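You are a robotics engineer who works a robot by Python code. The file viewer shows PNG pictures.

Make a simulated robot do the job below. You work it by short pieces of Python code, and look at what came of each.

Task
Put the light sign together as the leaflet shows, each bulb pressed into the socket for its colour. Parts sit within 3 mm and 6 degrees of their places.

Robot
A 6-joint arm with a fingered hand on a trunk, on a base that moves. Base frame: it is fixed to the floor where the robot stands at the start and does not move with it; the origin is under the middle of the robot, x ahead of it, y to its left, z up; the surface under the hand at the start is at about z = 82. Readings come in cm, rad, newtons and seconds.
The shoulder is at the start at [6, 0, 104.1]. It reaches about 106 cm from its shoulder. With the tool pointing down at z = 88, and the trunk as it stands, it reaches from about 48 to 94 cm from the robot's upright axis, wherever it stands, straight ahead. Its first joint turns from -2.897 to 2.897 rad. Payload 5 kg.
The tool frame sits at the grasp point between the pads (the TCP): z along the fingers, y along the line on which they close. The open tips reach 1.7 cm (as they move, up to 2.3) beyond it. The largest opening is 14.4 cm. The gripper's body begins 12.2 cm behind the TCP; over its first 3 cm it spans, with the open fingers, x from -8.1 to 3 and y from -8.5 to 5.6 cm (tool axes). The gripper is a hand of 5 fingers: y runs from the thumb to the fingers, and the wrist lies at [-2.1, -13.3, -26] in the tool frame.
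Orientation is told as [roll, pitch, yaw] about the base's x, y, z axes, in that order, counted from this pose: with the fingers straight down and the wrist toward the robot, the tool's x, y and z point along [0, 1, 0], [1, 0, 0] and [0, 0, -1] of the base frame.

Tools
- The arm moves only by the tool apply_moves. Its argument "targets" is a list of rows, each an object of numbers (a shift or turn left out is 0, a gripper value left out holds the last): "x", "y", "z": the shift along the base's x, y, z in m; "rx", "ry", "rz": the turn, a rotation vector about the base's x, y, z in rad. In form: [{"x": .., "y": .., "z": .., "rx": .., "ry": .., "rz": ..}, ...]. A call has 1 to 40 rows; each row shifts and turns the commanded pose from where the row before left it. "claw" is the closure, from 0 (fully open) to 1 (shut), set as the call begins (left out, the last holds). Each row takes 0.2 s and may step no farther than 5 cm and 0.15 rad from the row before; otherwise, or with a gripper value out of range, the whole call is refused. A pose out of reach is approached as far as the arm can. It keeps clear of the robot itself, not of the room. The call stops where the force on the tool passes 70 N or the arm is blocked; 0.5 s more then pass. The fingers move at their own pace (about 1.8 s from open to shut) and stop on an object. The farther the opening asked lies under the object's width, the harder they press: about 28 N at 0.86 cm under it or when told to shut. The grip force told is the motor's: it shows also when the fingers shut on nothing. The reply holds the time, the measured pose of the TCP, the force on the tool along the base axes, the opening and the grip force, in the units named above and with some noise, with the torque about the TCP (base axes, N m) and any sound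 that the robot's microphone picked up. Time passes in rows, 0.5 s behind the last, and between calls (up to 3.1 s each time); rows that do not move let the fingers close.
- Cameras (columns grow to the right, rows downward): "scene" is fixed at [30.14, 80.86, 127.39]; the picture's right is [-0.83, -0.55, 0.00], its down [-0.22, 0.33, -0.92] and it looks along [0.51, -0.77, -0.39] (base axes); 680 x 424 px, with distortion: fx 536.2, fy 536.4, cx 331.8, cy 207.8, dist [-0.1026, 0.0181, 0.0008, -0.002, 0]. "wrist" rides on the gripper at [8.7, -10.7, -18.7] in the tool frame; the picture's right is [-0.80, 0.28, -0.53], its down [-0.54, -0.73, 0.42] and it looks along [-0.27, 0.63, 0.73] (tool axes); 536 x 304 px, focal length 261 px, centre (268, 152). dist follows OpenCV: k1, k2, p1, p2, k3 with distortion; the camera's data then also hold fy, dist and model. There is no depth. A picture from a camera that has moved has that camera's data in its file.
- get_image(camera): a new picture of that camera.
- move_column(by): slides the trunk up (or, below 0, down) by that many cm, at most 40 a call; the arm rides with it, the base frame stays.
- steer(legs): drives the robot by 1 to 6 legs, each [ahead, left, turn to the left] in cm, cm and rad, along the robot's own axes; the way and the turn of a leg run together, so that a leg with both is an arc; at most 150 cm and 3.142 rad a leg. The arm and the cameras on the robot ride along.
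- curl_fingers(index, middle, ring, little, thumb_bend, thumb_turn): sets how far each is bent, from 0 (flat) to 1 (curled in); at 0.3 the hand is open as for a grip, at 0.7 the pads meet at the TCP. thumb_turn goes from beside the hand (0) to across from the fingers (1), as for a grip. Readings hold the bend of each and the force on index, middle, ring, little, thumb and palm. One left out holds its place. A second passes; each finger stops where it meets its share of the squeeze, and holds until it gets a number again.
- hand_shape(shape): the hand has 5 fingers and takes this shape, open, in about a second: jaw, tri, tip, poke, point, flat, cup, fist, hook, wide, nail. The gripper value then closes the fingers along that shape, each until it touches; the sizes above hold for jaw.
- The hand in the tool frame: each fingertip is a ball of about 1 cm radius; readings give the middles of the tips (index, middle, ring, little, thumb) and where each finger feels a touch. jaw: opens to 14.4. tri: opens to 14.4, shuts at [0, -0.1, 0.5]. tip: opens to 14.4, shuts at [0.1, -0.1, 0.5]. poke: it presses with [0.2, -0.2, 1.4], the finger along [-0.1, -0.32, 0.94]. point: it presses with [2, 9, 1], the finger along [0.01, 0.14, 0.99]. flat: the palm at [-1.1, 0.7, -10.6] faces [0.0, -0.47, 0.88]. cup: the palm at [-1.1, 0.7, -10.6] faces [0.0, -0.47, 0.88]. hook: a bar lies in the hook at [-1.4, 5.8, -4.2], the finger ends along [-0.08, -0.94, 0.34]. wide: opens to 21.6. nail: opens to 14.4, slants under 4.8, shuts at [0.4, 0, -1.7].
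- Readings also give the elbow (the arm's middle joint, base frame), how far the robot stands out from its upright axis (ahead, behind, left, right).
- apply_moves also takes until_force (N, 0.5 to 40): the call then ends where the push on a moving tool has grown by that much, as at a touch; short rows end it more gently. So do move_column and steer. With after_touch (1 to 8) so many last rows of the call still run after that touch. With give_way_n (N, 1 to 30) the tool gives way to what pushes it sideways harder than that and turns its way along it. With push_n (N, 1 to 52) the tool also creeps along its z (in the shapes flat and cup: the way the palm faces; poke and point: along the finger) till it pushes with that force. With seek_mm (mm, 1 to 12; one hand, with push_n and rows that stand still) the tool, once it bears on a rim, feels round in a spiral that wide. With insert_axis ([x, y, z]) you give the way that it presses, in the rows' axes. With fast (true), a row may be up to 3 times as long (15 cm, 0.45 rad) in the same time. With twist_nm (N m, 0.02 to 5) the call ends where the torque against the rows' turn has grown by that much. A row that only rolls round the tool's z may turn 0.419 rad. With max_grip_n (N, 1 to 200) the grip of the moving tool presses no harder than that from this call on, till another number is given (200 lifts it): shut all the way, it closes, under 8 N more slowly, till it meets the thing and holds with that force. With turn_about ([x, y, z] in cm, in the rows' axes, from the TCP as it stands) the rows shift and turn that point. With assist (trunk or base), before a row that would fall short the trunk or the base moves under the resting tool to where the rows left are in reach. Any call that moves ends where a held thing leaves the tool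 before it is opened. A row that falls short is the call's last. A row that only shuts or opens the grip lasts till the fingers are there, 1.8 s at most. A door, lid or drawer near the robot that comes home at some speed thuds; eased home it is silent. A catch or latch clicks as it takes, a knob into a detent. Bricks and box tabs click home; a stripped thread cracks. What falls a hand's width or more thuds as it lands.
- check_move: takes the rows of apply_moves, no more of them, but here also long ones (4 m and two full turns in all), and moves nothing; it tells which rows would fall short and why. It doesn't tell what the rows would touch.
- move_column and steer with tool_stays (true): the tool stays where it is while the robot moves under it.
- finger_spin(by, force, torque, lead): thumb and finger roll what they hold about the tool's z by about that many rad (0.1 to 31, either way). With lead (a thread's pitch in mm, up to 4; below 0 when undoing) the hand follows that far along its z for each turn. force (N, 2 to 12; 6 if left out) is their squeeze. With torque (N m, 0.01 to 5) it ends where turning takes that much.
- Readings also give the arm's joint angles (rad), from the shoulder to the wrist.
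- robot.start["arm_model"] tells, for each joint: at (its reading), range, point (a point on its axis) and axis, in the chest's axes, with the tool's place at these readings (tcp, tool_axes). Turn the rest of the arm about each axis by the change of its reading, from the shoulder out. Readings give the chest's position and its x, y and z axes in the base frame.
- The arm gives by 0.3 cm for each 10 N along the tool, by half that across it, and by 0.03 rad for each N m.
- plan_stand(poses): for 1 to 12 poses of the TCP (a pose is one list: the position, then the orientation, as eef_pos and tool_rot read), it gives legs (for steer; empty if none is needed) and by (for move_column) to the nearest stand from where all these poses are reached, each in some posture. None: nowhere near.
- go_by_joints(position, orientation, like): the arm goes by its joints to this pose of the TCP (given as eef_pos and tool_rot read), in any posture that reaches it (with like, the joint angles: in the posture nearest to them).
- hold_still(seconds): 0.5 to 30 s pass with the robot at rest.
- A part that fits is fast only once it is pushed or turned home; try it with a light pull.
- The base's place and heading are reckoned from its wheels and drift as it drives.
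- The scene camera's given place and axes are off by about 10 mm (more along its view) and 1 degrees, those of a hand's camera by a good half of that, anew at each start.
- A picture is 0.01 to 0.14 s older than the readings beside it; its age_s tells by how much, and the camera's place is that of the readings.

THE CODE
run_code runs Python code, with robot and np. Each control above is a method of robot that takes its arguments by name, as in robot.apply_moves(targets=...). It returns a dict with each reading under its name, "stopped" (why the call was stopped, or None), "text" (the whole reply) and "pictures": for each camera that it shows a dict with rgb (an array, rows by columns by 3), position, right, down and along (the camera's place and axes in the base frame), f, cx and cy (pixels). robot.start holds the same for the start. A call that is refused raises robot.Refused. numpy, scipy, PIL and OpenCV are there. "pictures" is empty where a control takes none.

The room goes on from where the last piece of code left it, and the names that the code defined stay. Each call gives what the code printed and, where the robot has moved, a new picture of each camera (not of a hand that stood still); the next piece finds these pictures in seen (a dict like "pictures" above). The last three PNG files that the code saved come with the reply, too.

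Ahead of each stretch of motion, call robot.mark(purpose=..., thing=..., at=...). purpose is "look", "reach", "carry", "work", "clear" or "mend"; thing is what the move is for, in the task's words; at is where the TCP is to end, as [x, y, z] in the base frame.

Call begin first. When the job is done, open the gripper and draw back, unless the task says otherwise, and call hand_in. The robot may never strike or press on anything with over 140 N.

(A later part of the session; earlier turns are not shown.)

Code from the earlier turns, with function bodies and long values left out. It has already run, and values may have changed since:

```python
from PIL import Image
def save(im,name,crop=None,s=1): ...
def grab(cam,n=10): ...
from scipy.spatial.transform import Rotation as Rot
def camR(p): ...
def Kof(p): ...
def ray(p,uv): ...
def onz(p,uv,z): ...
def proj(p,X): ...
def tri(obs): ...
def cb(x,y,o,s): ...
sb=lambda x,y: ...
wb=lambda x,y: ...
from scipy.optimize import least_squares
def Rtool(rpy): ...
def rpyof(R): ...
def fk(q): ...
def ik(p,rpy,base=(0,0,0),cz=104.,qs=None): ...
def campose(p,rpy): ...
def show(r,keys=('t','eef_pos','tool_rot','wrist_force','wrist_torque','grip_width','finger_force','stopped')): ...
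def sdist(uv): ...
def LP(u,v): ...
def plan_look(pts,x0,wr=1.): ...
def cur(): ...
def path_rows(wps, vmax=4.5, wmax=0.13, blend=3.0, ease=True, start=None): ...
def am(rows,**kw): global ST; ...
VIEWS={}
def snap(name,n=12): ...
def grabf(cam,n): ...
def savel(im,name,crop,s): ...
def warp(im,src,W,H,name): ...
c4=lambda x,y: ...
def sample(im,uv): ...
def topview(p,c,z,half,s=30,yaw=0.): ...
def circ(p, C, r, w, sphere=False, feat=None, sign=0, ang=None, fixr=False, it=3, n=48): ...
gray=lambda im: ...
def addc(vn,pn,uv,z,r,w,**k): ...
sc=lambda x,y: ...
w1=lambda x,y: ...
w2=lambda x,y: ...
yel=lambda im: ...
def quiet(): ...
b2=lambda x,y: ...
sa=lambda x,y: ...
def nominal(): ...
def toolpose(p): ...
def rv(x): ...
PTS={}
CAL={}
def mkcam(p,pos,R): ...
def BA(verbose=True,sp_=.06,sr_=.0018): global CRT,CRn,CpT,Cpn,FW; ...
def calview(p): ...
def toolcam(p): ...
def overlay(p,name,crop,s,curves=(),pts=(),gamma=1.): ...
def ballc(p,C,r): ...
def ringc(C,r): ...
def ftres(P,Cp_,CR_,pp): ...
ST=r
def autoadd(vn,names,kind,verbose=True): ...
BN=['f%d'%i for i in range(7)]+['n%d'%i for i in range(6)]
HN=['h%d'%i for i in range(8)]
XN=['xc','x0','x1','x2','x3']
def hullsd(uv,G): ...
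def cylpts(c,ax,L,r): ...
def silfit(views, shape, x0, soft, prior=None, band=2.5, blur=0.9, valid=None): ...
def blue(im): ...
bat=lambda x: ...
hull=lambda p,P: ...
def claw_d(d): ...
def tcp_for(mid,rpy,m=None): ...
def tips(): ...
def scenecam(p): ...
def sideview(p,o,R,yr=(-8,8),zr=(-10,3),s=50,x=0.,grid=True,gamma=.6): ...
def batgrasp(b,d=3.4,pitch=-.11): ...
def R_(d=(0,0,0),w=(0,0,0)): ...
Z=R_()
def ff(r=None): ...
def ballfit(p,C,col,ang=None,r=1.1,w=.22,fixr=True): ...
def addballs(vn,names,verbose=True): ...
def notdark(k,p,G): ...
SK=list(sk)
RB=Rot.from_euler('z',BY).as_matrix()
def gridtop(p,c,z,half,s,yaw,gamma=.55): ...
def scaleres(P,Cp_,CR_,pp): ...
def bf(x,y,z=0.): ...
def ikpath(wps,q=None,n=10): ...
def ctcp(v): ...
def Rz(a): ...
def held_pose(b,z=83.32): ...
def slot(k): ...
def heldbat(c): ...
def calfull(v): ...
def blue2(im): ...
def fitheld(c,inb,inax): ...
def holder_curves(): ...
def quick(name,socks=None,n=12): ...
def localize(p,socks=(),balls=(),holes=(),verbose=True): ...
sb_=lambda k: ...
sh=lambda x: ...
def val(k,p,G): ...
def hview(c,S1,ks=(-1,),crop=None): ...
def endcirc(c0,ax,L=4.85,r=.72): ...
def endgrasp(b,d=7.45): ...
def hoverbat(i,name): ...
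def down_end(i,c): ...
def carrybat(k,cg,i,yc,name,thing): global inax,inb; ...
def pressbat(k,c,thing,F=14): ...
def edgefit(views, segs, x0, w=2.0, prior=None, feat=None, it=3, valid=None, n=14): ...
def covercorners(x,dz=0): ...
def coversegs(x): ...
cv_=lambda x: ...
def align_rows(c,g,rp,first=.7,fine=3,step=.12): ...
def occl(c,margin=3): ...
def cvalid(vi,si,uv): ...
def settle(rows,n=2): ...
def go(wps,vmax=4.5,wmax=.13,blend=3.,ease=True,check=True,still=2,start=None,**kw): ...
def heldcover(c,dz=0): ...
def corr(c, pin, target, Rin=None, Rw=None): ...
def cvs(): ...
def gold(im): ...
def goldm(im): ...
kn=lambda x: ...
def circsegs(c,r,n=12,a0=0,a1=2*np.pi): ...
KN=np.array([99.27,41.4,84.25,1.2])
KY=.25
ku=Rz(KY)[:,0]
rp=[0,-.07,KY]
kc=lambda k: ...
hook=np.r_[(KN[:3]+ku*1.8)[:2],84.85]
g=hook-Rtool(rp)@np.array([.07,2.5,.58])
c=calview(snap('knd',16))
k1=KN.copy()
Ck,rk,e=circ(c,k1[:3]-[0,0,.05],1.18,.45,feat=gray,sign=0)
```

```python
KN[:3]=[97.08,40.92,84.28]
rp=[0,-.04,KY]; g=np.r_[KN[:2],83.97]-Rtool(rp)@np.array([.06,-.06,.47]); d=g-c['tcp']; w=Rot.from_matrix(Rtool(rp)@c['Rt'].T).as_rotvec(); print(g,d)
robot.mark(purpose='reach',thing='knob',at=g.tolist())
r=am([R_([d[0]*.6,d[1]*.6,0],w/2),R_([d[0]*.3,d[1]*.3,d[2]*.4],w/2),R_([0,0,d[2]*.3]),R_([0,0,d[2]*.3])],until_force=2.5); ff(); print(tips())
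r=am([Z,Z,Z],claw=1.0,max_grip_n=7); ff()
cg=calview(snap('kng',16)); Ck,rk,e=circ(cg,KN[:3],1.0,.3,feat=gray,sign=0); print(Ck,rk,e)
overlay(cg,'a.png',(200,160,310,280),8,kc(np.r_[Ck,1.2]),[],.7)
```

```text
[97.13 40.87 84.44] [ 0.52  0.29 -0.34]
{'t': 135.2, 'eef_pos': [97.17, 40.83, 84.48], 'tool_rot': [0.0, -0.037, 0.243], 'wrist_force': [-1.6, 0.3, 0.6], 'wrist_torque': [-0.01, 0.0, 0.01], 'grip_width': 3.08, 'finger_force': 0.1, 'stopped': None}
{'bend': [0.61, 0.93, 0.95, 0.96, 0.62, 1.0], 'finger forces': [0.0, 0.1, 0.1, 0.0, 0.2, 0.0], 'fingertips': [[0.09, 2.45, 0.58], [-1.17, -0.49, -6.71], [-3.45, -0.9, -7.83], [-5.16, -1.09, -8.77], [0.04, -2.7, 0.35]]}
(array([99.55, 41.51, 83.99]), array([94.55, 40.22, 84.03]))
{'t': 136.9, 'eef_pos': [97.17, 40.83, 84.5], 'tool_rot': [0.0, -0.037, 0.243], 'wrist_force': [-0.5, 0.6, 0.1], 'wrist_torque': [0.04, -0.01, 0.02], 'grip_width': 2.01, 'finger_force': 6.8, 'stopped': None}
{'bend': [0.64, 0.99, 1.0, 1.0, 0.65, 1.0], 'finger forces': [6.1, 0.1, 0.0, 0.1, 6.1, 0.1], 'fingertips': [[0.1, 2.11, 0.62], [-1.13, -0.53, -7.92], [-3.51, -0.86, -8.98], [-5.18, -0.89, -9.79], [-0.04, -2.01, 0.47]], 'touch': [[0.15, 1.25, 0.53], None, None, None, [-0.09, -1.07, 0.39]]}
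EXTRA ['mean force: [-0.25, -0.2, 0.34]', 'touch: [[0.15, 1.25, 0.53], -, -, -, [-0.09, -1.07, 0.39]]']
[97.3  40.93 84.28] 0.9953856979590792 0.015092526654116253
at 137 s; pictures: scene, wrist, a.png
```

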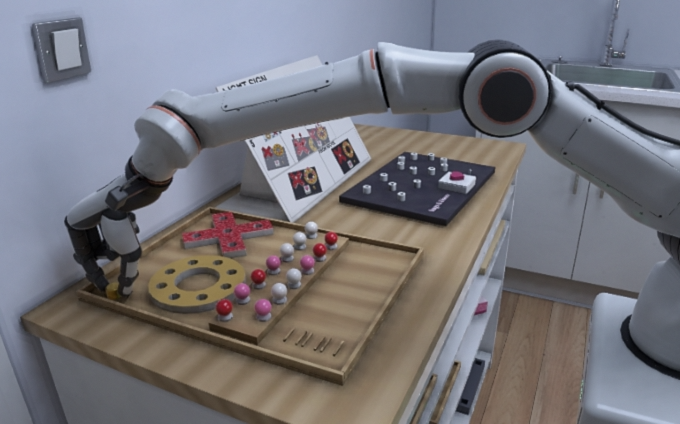

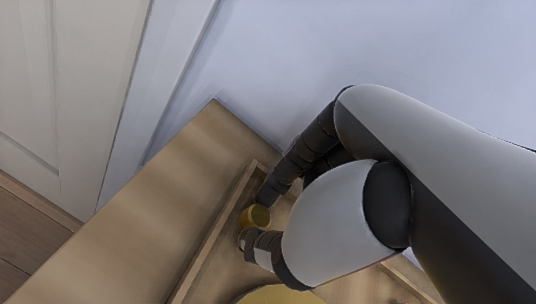

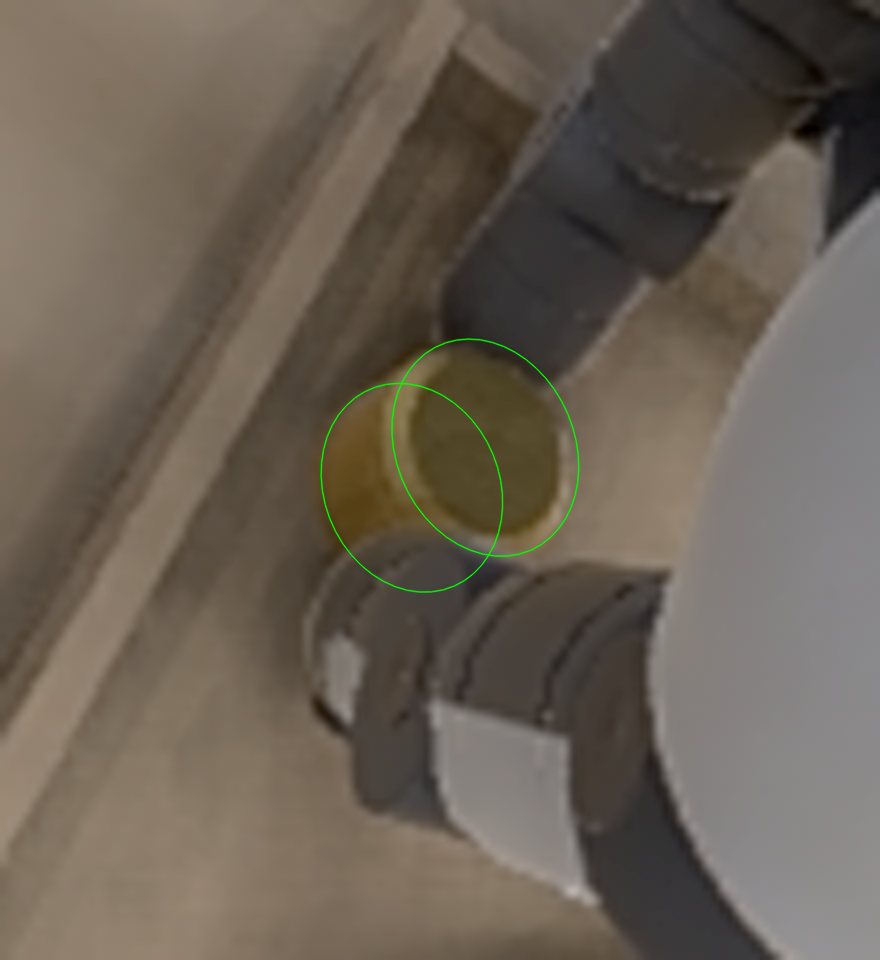

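```python
kin=cg['Rt'].T@(np.r_[Ck[:2],82.65]-cg['tcp']); kRin=cg['Rt'].T; print(kin)
Rg=Rz(-.6-KY)@cg['Rt']; SH=bf(-11.83,-17.55,-.4)
tg=SH+[0,0,2.3]-Rg@kin; print(tg)
robot.mark(purpose='carry',thing='knob',at=(tg-[0,0,3.3]).tolist())
p=cur()[0]
r=go([(p+[-.5,0,5.0],None),([80,5,92],Rz(-.35)@cg['Rt']),(tg+[1.5,5,2.5],Rg),(tg,Rg)],blend=3,vmax=4.2); ff()
c=localize(snap('knp',20),SK)
def heldknob(c): 
    o=c['tcp']+c['Rt']@kin; return [ringc(o,1.2),ringc(o+[0,0,1.63],1.0)]
overlay(c,'a.png',(200,170,300,270),9,heldknob(c)+[ringc(SH,.3),ringc(SH-[0,0,1.0],.3)],[],.6); print(corr(c,kin,SH))
```

```text
[0.03 0.11 1.89]
[ 66.31 -34.63  89.2 ]
{'t': 142.7, 'eef_pos': [66.1, -34.58, 89.21], 'tool_rot': [-0.003, -0.038, -0.603], 'wrist_force': [0.1, -0.1, -0.1], 'wrist_torque': [0.02, -0.02, 0.04], 'grip_width': 2.0, 'finger_force': 6.7, 'stopped': None}
{'bend': [0.64, 1.0, 1.0, 1.0, 0.65, 1.0], 'finger forces': [5.8, 0.0, 0.0, 0.1, 5.7, 0.0], 'fingertips': [[0.1, 2.11, 0.62], [-1.25, -0.28, -8.23], [-3.46, -0.73, -9.31], [-5.18, -0.8, -9.96], [-0.04, -2.01, 0.47]], 'touch': [[0.07, 1.14, 0.54], None, None, None, [0.0, -1.19, 0.39]]}
EXTRA ['mean force: [-0.19, -0.37, -0.17]', 'touch: [[0.07, 1.14, 0.54], -, -, -, [0.0, -1.19, 0.39]]']
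loc n=10 d [0.06 0.02 0.08] [ 0.51 -1.2  -0.58] rms 0.05 tcp [ 66.13 -34.57  89.37]
(array([ 0.18, -0.05, -2.47]), array([0., 0., 0.]))
at 143 s; pictures: scene, wrist, a.png
```

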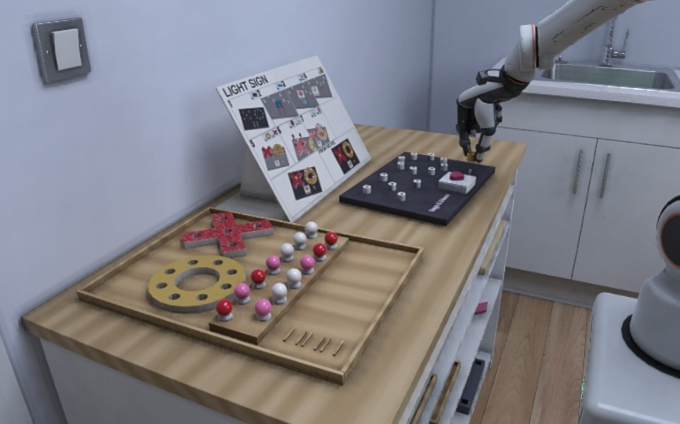

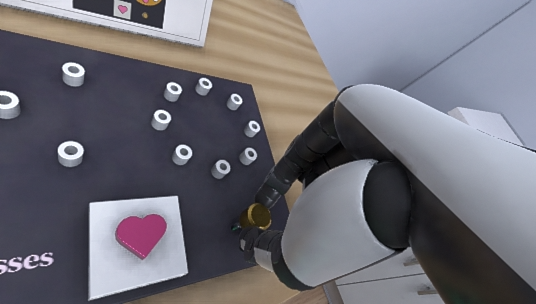

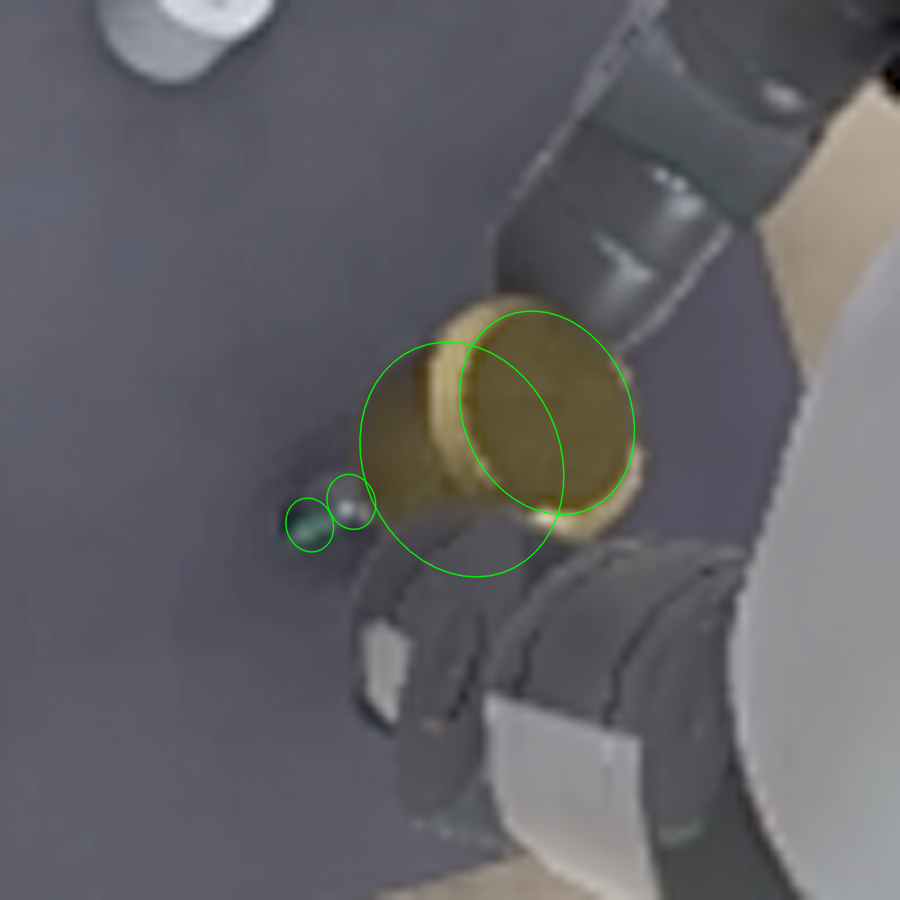

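```python
d,w=corr(c,kin,SH)
r=am([R_([d[0]*.5,d[1]*.5,-.8]),R_([d[0]*.4,d[1]*.4,-.9]),R_([0,0,-.45]),Z,Z])
c=localize(snap('knq'),SK); d,w=corr(c,kin,SH); print(d)
```

```text
{'t': 143.9, 'eef_pos': [66.33, -34.6, 87.03], 'tool_rot': [-0.003, -0.038, -0.603], 'wrist_force': [-0.2, -0.1, 0.6], 'wrist_torque': [0.0, -0.01, -0.01], 'grip_width': 2.0, 'finger_force': 7.0, 'stopped': None}
loc n=10 d [-0.03  0.01  0.07] [ 0.49 -0.26 -0.85] rms 0.06 tcp [ 66.35 -34.62  87.14]
[-0.04 -0.01 -0.24]
at 144 s; pictures: scene, wrist
```

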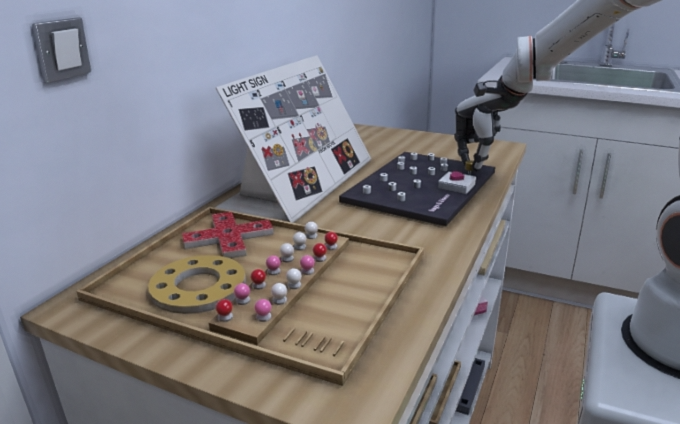

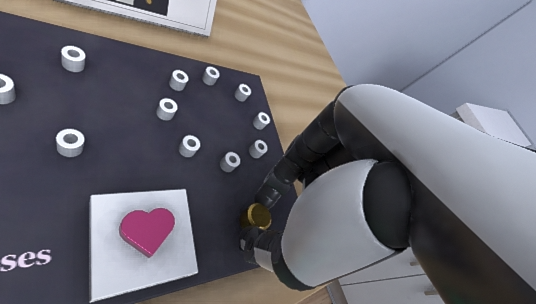

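```python
robot.mark(purpose='work',thing='knob',at=(cur()[0]-[0,0,1.2]).tolist())
r=am([R_([0,0,-.12])]*12,until_force=5); ff()
c=localize(snap('knr'),SK); d,w=corr(c,kin,SH); print(d)
overlay(c,'a.png',(200,170,300,270),9,heldknob(c),[],.6)
```

```text
{'t': 146.6, 'eef_pos': [66.51, -34.5, 86.25], 'tool_rot': [-0.003, -0.038, -0.603], 'wrist_force': [1.2, -1.8, 1.6], 'wrist_torque': [-0.03, 0.0, 0.02], 'grip_width': 2.0, 'finger_force': 6.9, 'stopped': "stopped in row 11: the force on the tool changed by as much as was asked; the commanded pose now lies on the row's line, as far along as the tool got"}
{'bend': [0.64, 1.0, 1.0, 1.0, 0.65, 1.0], 'finger forces': [7.1, 0.1, 0.0, 0.0, 5.6, 0.1], 'fingertips': [[0.1, 2.11, 0.62], [-1.25, -0.28, -8.23], [-3.46, -0.73, -9.31], [-5.18, -0.8, -9.96], [-0.04, -2.01, 0.47]], 'touch': [[0.02, 1.34, 0.53], None, None, None, [0.02, -1.11, 0.42]]}
EXTRA ['touch: [[0.02, 1.34, 0.53], -, -, -, [0.02, -1.11, 0.42]]', "stopped in row 11: the force on the tool changed by as much as was asked; the commanded pose now lies on the row's line, as far along as the tool got"]
loc n=10 d [ 0.04 -0.02  0.12] [ 0.05 -1.1  -0.14] rms 0.06 tcp [ 66.4  -34.56  86.34]
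[-0.09 -0.06  0.56]
at 147 s; pictures: scene, wrist, a.png
```

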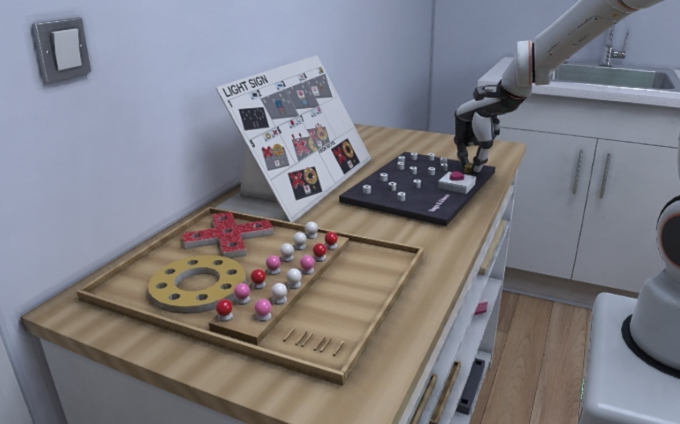

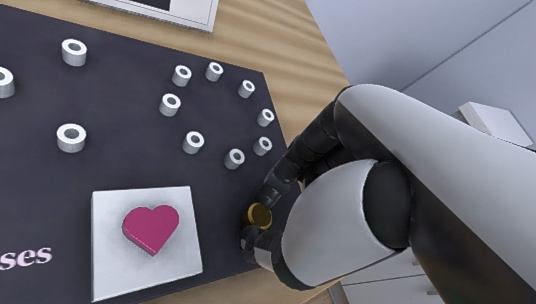

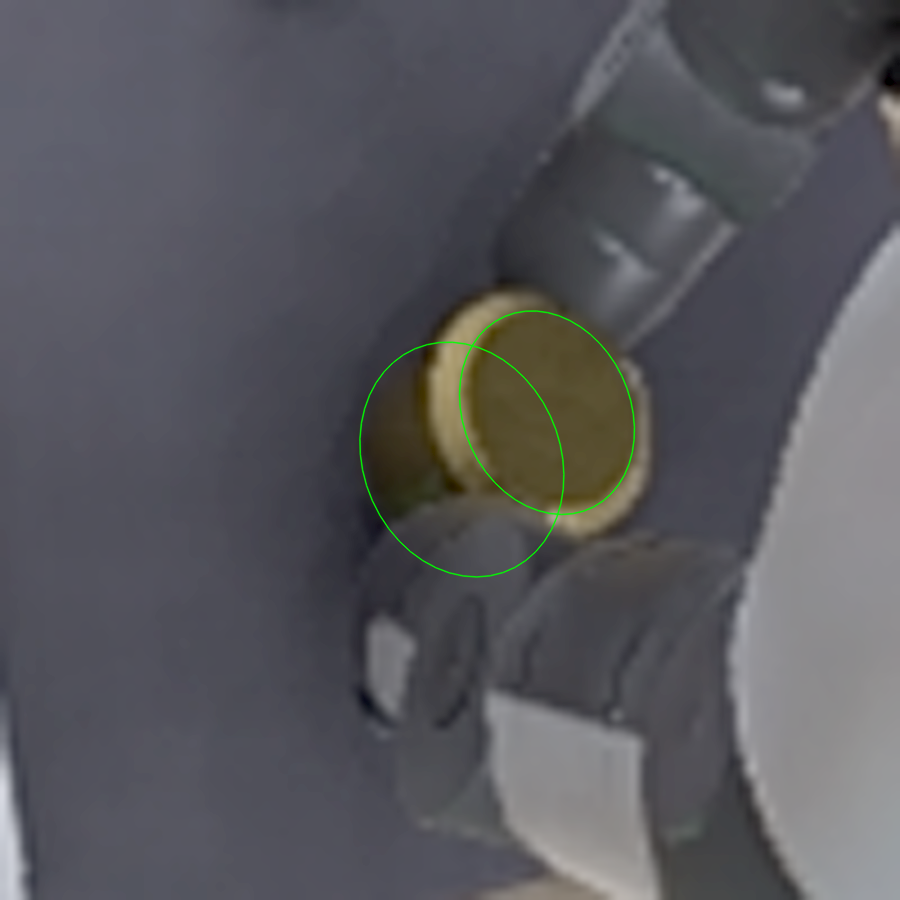

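```python
r=am([R_([.03,-.05,-.08])]+[R_([0,0,-.1])]*8,until_force=11,max_grip_n=12); ff()
c=localize(snap('kns'),SK); d,w=corr(c,kin,SH); print(d)
kseat=[ringc(SH+[0,0,-1.0],1.2),ringc(SH+[0,0,-1.0+1.63],1.0)]
overlay(c,'a.png',(200,170,300,270),9,kseat,[],.6)
```

```text
{'t': 148.7, 'eef_pos': [66.47, -34.61, 85.71], 'tool_rot': [0.002, -0.04, -0.603], 'wrist_force': [0.3, 1.2, 8.2], 'wrist_torque': [0.07, 0.0, 0.02], 'grip_width': 2.11, 'finger_force': 12.2, 'stopped': None}
{'bend': [0.65, 1.0, 1.0, 1.0, 0.65, 1.0], 'finger forces': [11.9, 0.0, 0.0, 0.0, 13.4, 0.1], 'fingertips': [[0.09, 1.73, 0.49], [-1.25, -0.28, -8.23], [-3.46, -0.73, -9.31], [-5.18, -0.8, -9.96], [-0.04, -2.01, 0.47]], 'touch': [[0.1, 1.19, 0.38], None, None, None, [-0.08, -1.23, 0.39]]}
EXTRA ['touch: [[0.1, 1.19, 0.38], -, -, -, [-0.08, -1.23, 0.39]]']
loc n=10 d [ 0.02 -0.11  0.09] [-1.12  0.09 -0.28] rms 0.07 tcp [ 66.39 -34.73  85.84]
[-0.09  0.11  1.06]
at 149 s; pictures: scene, wrist, a.png
```

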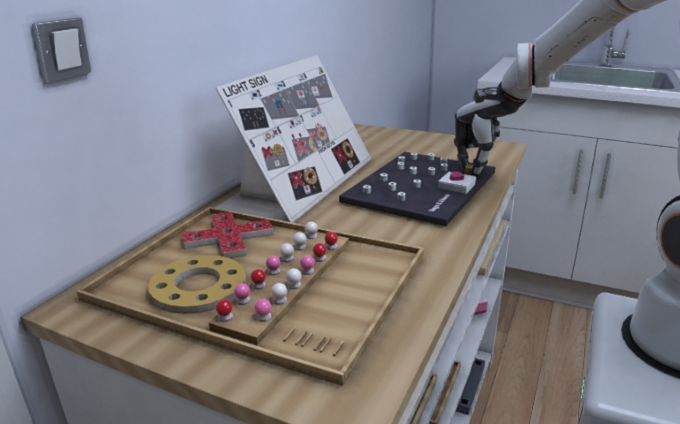

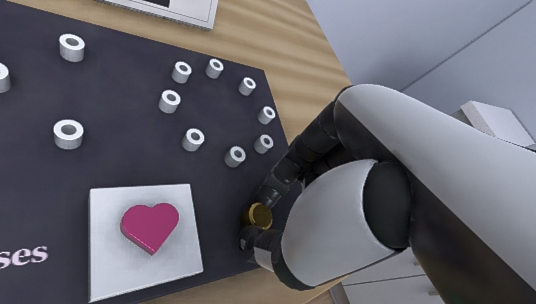

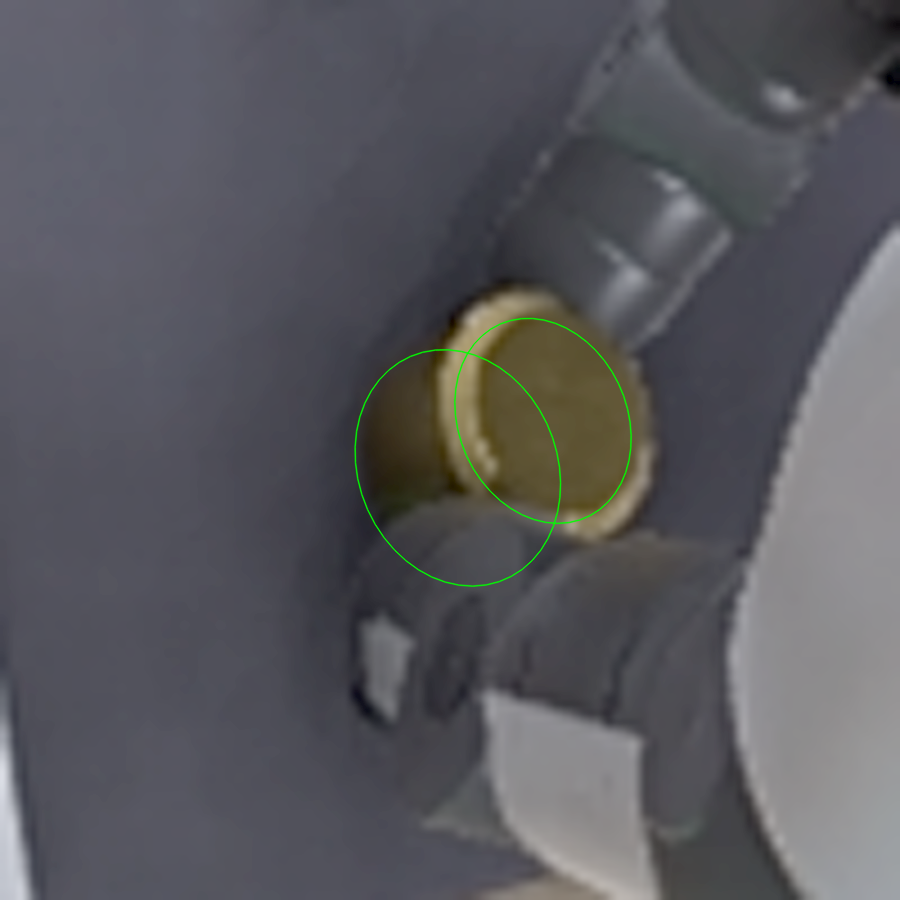

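```python
ktop=SH+[0,0,-1.0+1.63]
d=ktop-(c['tcp']+c['Rt']@np.array([.05,2.8,1.6])); print(d)
robot.mark(purpose='work',thing='knob',at=[c['tcp'][0]+d[0],c['tcp'][1]+d[1],87.1])
up_=88.1-c['tcp'][2]
am([R_([0,0,.15]),Z,R_([0,0,up_*.45]),R_([d[0]*.05,d[1]*.05,up_*.55-.15]),R_([d[0]*.45,d[1]*.45,.1]),R_([d[0]*.4,d[1]*.4,0]),R_([d[0]*.1,d[1]*.1,-.3]),Z],claw=claw_d(5.3))
c=localize(snap('knt',16),SK); Ck,rk,e=circ(c,ktop,1.0,.3,feat=gray,sign=0); print(RB.T@(Ck-ktop),rk,e, tips())
overlay(c,'a.png',(200,150,300,250),9,kseat,[],.6)
```

```text
[-2.3   1.61  1.29]
{'t': 150.7, 'eef_pos': [64.11, -33.19, 87.51], 'tool_rot': [-0.001, -0.048, -0.605], 'wrist_force': [2.1, 0.4, 4.4], 'wrist_torque': [-0.06, -0.11, 0.02], 'grip_width': 3.3, 'finger_force': 0.1, 'stopped': None}
loc n=11 d [0.03 0.02 0.13] [-0.53 -0.43  1.22] rms 0.06 tcp [ 64.13 -33.16  87.66]
[ 0.07 -0.05  0.  ] 1.2201295273305295 0.012754075873340875 (array([ 66.36, -34.72,  87.02]), array([ 61.85, -31.73,  86.95]))
at 151 s; pictures: scene, wrist, a.png
```

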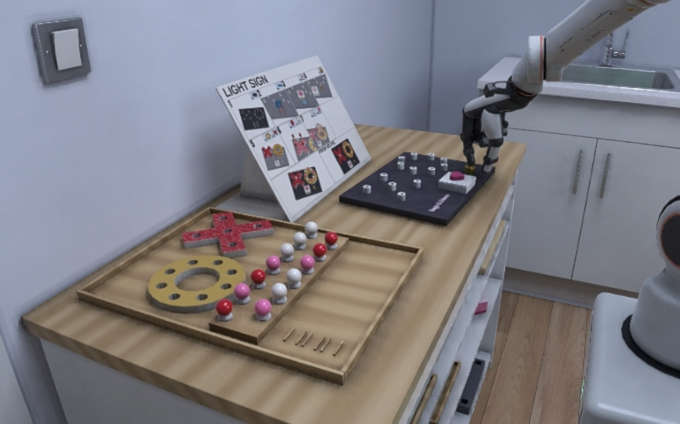

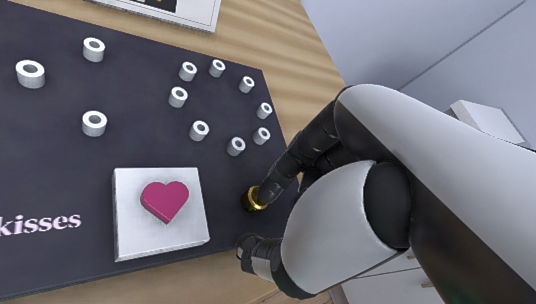

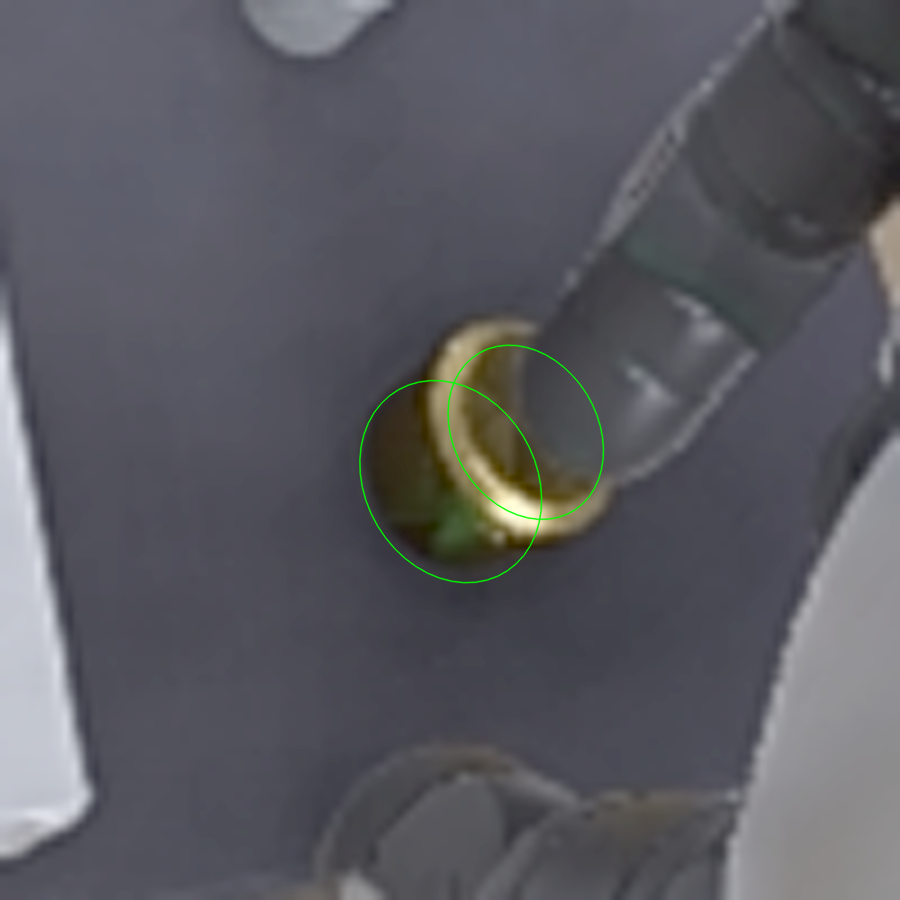

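```python
print(ST['text'][ST['text'].find('touch'):][:80])
r=am([R_([0,0,-.12])]*9,until_force=12); ff()
c=localize(snap('knu',16),SK); overlay(c,'a.png',(200,150,300,250),9,kseat,[],.6)
```

```text
touch: [[0.42, 2.97, 1.84], -, -, -, -]
joint angles: [0.881, 0.105, 0.0, 2.042,
{'t': 152.9, 'eef_pos': [64.29, -33.22, 87.25], 'tool_rot': [0.0, -0.061, -0.604], 'wrist_force': [2.0, -0.4, 15.1], 'wrist_torque': [-0.15, -0.43, 0.04], 'grip_width': 3.25, 'finger_force': 0.1, 'stopped': None}
{'bend': [0.61, 0.93, 0.95, 0.96, 0.61, 1.0], 'finger forces': [14.7, 0.1, 0.0, 0.1, 0.0, 0.1], 'fingertips': [[-0.04, 2.5, 0.57], [-1.26, -0.47, -6.72], [-3.5, -0.94, -7.97], [-5.21, -1.2, -8.78], [-0.08, -2.71, 0.43]], 'touch': [[0.35, 2.71, 1.7], None, None, None, None], 'heard': 'snap'}
EXTRA ['touch: [[0.35, 2.71, 1.7], -, -, -, -]', 'heard: snap']
loc n=11 d [ 0.02 -0.06  0.11] [ 0.02 -0.64 -0.75] rms 0.06 tcp [ 64.29 -33.28  87.33]
at 153 s; pictures: scene, wrist, a.png
```

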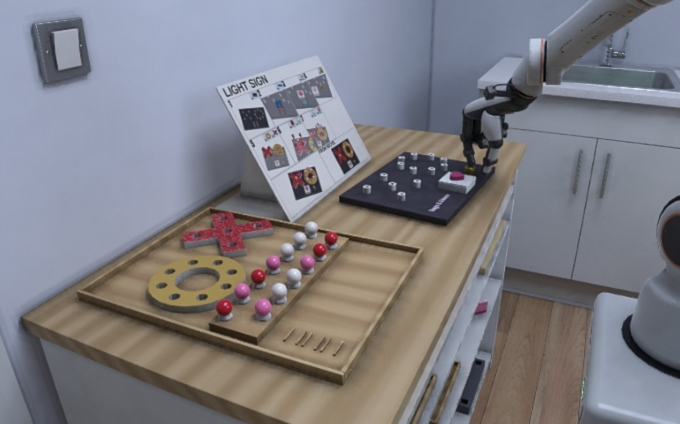

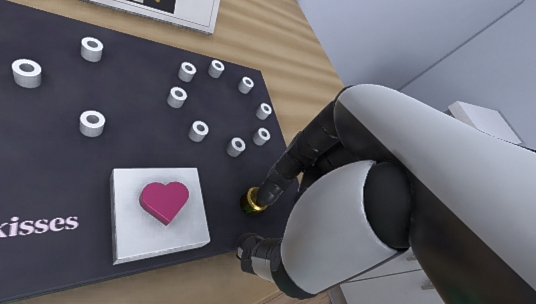

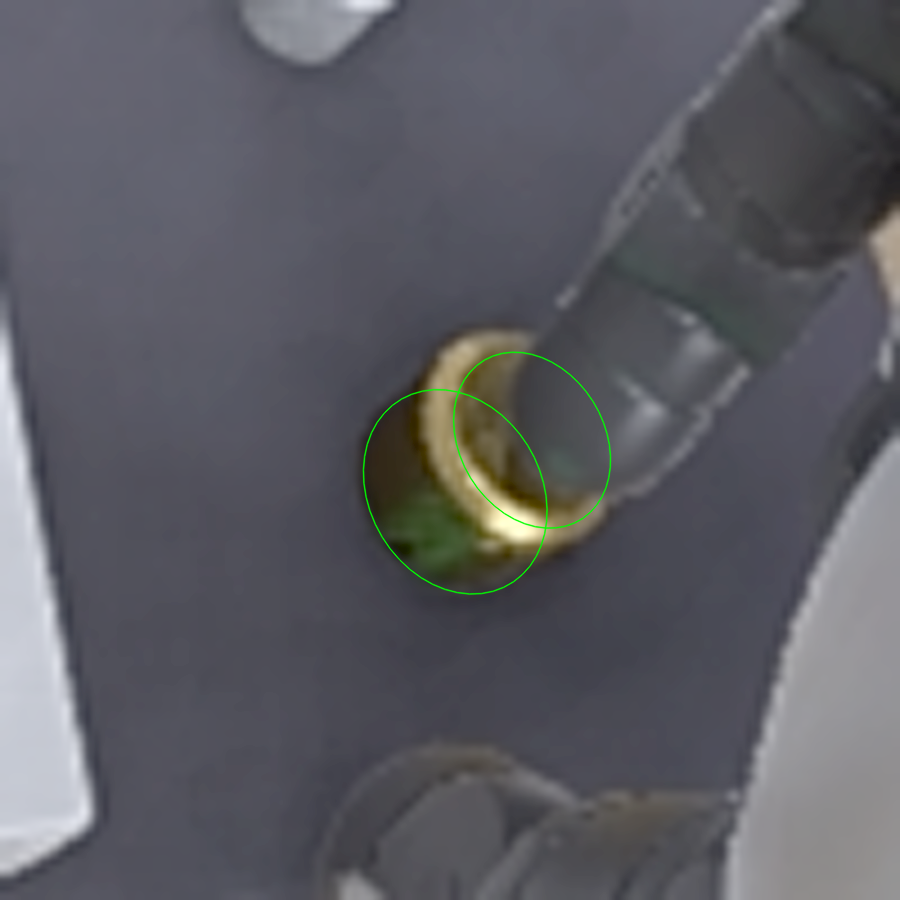

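```python
def fitpattern(P,Q):
    # 2D rigid fit Q ~ R P + t
    P=np.array(P)[:,:2];Q=np.array(Q)[:,:2];p=P-P.mean(0);q=Q-Q.mean(0)
    a=np.arctan2((p[:,0]*q[:,1]-p[:,1]*q[:,0]).sum(),(p*q).sum());R=Rz(a)[:2,:2];return Q.mean(0)-R@P.mean(0),a,np.abs(q-p@R.T).max()
OP=np.array([[5.6*np.cos(t),5.6*np.sin(t),0] for t in (np.pi/2-np.arange(8)*np.pi/4)])
Oc,Oa,e=fitpattern(OP,[PTS[n] for n in HN]); print(Oc,Oa,e,PTS['h0'][2])
XP=np.array([[0,0,0],[-4.1,4.1,0],[4.1,4.1,0],[4.1,-4.1,0],[-4.1,-4.1,0]])
Xc,Xa,e=fitpattern(XP,[PTS[n] for n in XN]); print(Xc,Xa,e,PTS['xc'][2])
for v in ('T1','H1'):
    print(circ(CAL[v],[*Oc,83.97],8.0,.5,feat=yel,sign=-1),circ(CAL[v],[*Oc,83.97],3.3,.5,feat=yel,sign=1))
Image.fromarray(gridtop(CAL['T1'],[90,25],83.97,(15,19),35,.14,1)).save('a.png')
v3=localize(VIEWS['b3h'],balls=BN,verbose=False)
Image.fromarray(gridtop(v3,[*Oc],83.97,(11,11),50,Oa,1)).save('b.png')
print('socket outer',[round(circ(CAL['H2'],PTS[n],.8,.2,feat=gray,sign=-1)[1],3) for n in ('XSE','OW','OSW','ONW')])
```

```text
[87.85 31.83] 0.1398522130433222 0.013248376694722452 83.98325742721964
[95.43 16.51] 0.10665910550201255 0.046913180185181425 83.95625129306417
(array([87.84, 31.84, 83.97]), np.float64(7.627618841250068), 0.026809304542261006) (array([87.81, 31.81, 83.97]), np.float64(3.600333959008587), 0.0282121311602066)
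(array([87.83, 31.81, 83.97]), np.float64(7.65071014888653), 0.04788824164809942) (array([87.85, 31.83, 83.97]), np.float64(3.5996051970972), 0.025283759865571298)
socket outer [np.float64(0.803), np.float64(0.809), np.float64(0.81), np.float64(0.813)]
at 153 s; pictures: a.png, b.png
```

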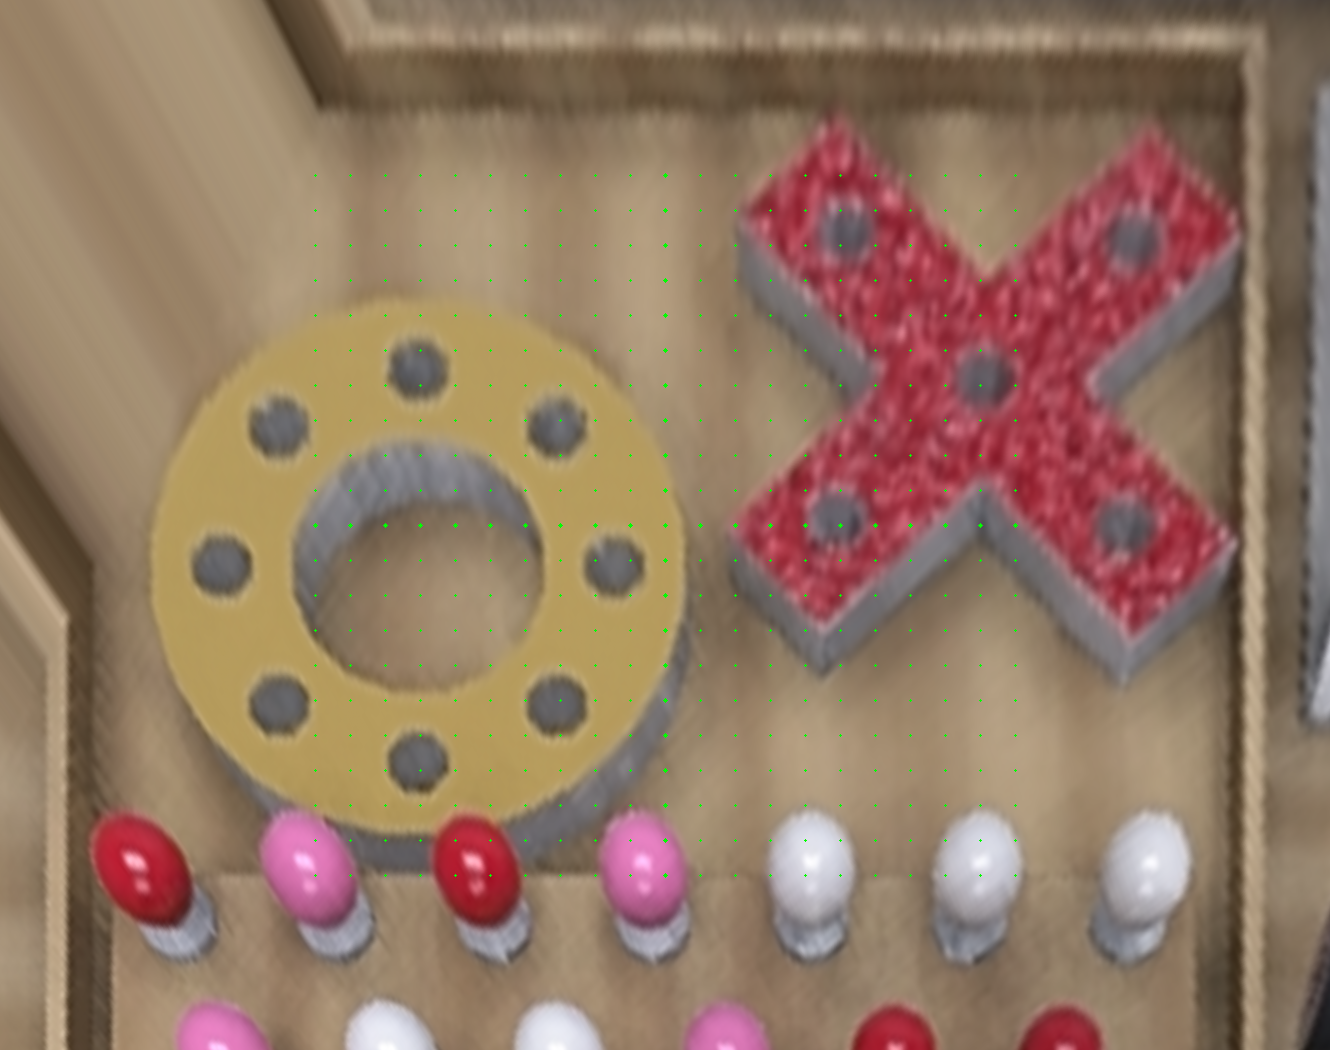

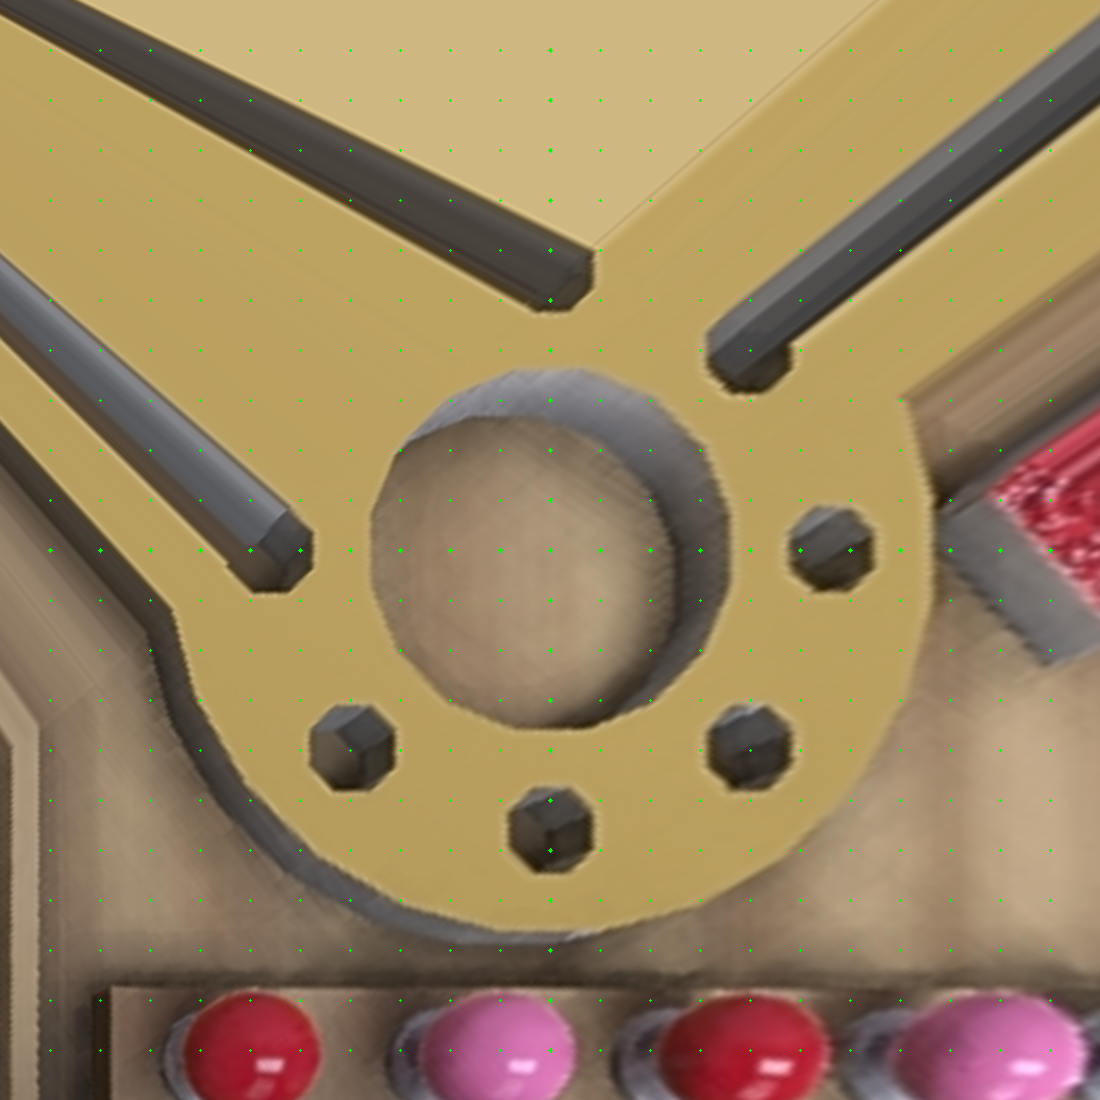

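```python
OY=-.873; ou=Rz(OY)[:,0]
rp=[0,.015,OY]; g=tcp_for(np.r_[Oc,83.88]-5.66*ou,rp,[0,-.07,.5]); print(g)
robot.mark(purpose='reach',thing='letter O',at=g.tolist())
p=cur()[0]
r=go([(p+[0,0,4.5],None),([78,15,92],[0,0,-.8]),(g+[0,-2,6],rp),(g+[0,0,2.0],rp)],claw=claw_d(7.0),blend=3,start=(p-[0,0,.5],cur()[1])); ff()
def fitO(c,x0,six=False,hs=range(8),verbose=True):
    # pose of the O from its holes and edges; x = centre(3), rotation vector(3)
    X=[];U=[]
    x=np.array(x0,float)
    R=rv(x[3:])
    for i in hs:
        P=x[:3]+R@OP[i]; uv=proj(c,P)
        if not(12<uv[0]<520 and 12<uv[1]<292) or sdist(uv)[0]<9 or (226<uv[0]<290 and uv[1]>235): continue
        C,r,e=circ(c,P,.86,.35,feat=yel,sign=1)
        if abs(r-.86)<.08 and e<.04: X.append(OP[i]);U.append(proj(c,C))
    X=np.array(X);U=np.array(U)
    sg=np.array([1,1,.02,.002,.002,1]) if not six else np.array([1,1,.3,.05,.05,1])
    s=least_squares(lambda y:np.r_[((proj(c,y[:3]+X@rv(y[3:]).T)-U)/.2).ravel(),(y-x)/sg],x,x_scale=[.1]*3+[.01]*3)
    if verbose: print('O n=%d'%len(X),s.x[:3],s.x[3:]*57.3,'rms %.2f'%np.sqrt(np.mean((proj(c,s.x[:3]+X@rv(s.x[3:]).T)-U)**2)))
    return s.x
def Ocurves(x): 
    R=rv(x[3:]); return [x[:3]+ringc([0,0,0],r)@R.T for r in (7.6,3.6)]+[x[:3]+ringc(P,.86)@R.T for P in OP]
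c=localize(snap('oh',16),balls=BN); Ox=np.r_[Oc,83.97,0,0,Oa]
Ox=fitO(c,Ox)
overlay(c,'a.png',(140,90,340,304),5,Ocurves(Ox),[c['tcp']+c['Rt']@np.array(ST['fingertips'][k]) for k in (0,4)],.9); print(g-c['tcp'])
```

```text
[84.26 36.11 84.38]
{'t': 158.4, 'eef_pos': [83.95, 36.39, 85.87], 'tool_rot': [-0.002, 0.035, -0.877], 'wrist_force': [0.0, -0.1, -0.4], 'wrist_torque': [-0.05, -0.03, 0.02], 'grip_width': 5.17, 'finger_force': 0.0, 'stopped': None}
{'bend': [0.56, 0.93, 0.95, 0.96, 0.56, 1.0], 'finger forces': [0.0, 0.0, 0.0, 0.0, 0.1, 0.1], 'fingertips': [[-0.08, 3.47, 0.47], [-1.26, -0.47, -6.72], [-3.5, -0.94, -7.97], [-5.21, -1.2, -8.78], [0.01, -3.61, 0.34]]}
EXTRA ['mean force: [0.13, 0.24, -0.14]']
no features
O n=4 [87.88 31.79 83.95] [0.01 0.03 7.93] rms 0.16
[ 0.26 -0.21 -1.51]
at 158 s; pictures: scene, wrist, a.png
```

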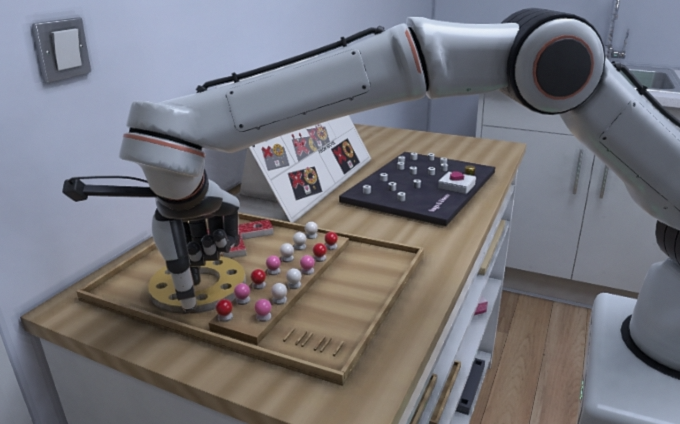

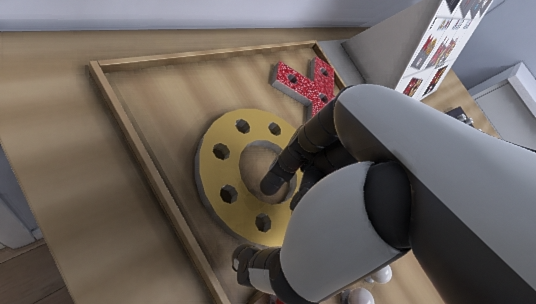

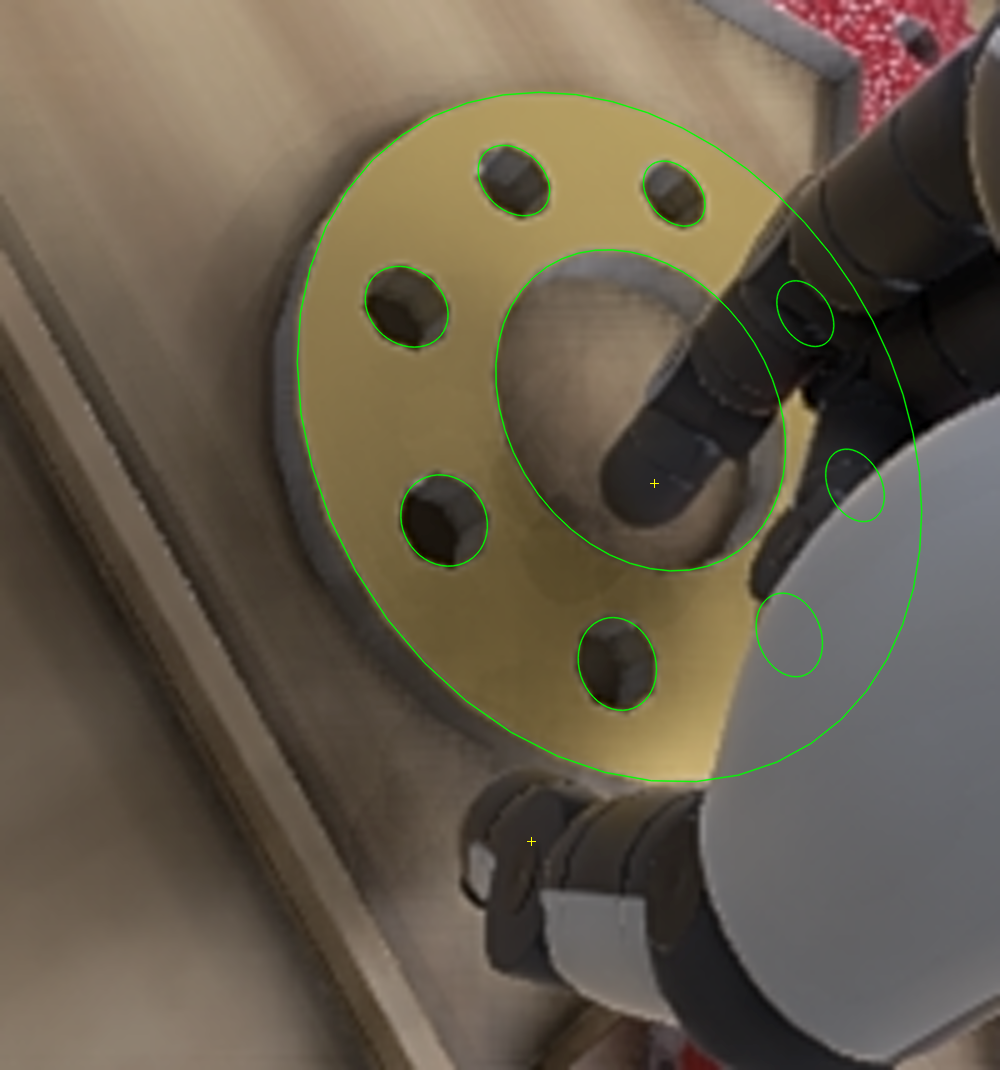

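```python
rp=[0,.015,OY]; g=tcp_for(np.r_[Ox[:2],83.80]-5.66*ou,rp,[-.03,-.07,.45])
r=am(align_rows(c,g,rp,first=.5,fine=5,step=.1),until_force=2.5); ff(); print(tips())
if ST['eef_pos'][2]<84.65:
    r=am([Z,Z,Z],claw=1.0,max_grip_n=14); ff(); print(tips())
    cg=calview(snap('og',16)); Ox=fitO(cg,Ox)
```

```text
{'t': 160.7, 'eef_pos': [84.2, 36.02, 84.4], 'tool_rot': [0.0, 0.019, -0.873], 'wrist_force': [1.1, -0.7, 1.9], 'wrist_torque': [-0.04, -0.03, 0.03], 'grip_width': 5.15, 'finger_force': 0.1, 'stopped': "stopped in row 9: the force on the tool changed by as much as was asked; the commanded pose now lies on the row's line, as far along as the tool got"}
{'bend': [0.56, 0.93, 0.95, 0.96, 0.56, 1.0], 'finger forces': [1.2, 0.0, 0.0, 0.0, 0.1, 0.0], 'fingertips': [[-0.08, 3.47, 0.47], [-1.26, -0.47, -6.72], [-3.5, -0.94, -7.97], [-5.21, -1.2, -8.78], [0.01, -3.61, 0.34]], 'touch': [[0.35, 3.78, 1.81], None, None, None, None]}
EXTRA ['touch: [[0.35, 3.78, 1.81], -, -, -, -]', "stopped in row 9: the force on the tool changed by as much as was asked; the commanded pose now lies on the row's line, as far along as the tool got"]
(array([86.36, 33.32, 83.86]), array([81.88, 38.8 , 84.13]))
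{'t': 162.4, 'eef_pos': [84.2, 36.05, 84.4], 'tool_rot': [0.001, 0.02, -0.874], 'wrist_force': [0.6, 0.7, 1.7], 'wrist_torque': [0.04, 0.03, -0.04], 'grip_width': 3.45, 'finger_force': 13.4, 'stopped': None}
{'bend': [0.61, 0.97, 0.99, 1.0, 0.6, 1.0], 'finger forces': [13.5, 0.0, 0.0, 0.1, 13.6, 0.0], 'fingertips': [[0.05, 2.62, 0.52], [-1.16, -0.53, -7.64], [-3.5, -0.93, -8.75], [-5.12, -0.99, -9.52], [0.02, -2.91, 0.37]], 'touch': [[-0.06, 1.94, 0.61], None, None, None, [0.03, -2.05, 0.51]]}
EXTRA ['mean force: [0.34, -0.35, 1.43]', 'touch: [[-0.06, 1.94, 0.61], -, -, -, [0.03, -2.05, 0.51]]']
(array([85.91, 34.08, 83.83]), array([82.34, 38.3 , 84.09]))
O n=3 [87.79 31.89 83.95] [0.01 0.04 8.19] rms 0.06
at 162 s; pictures: scene, wrist
```

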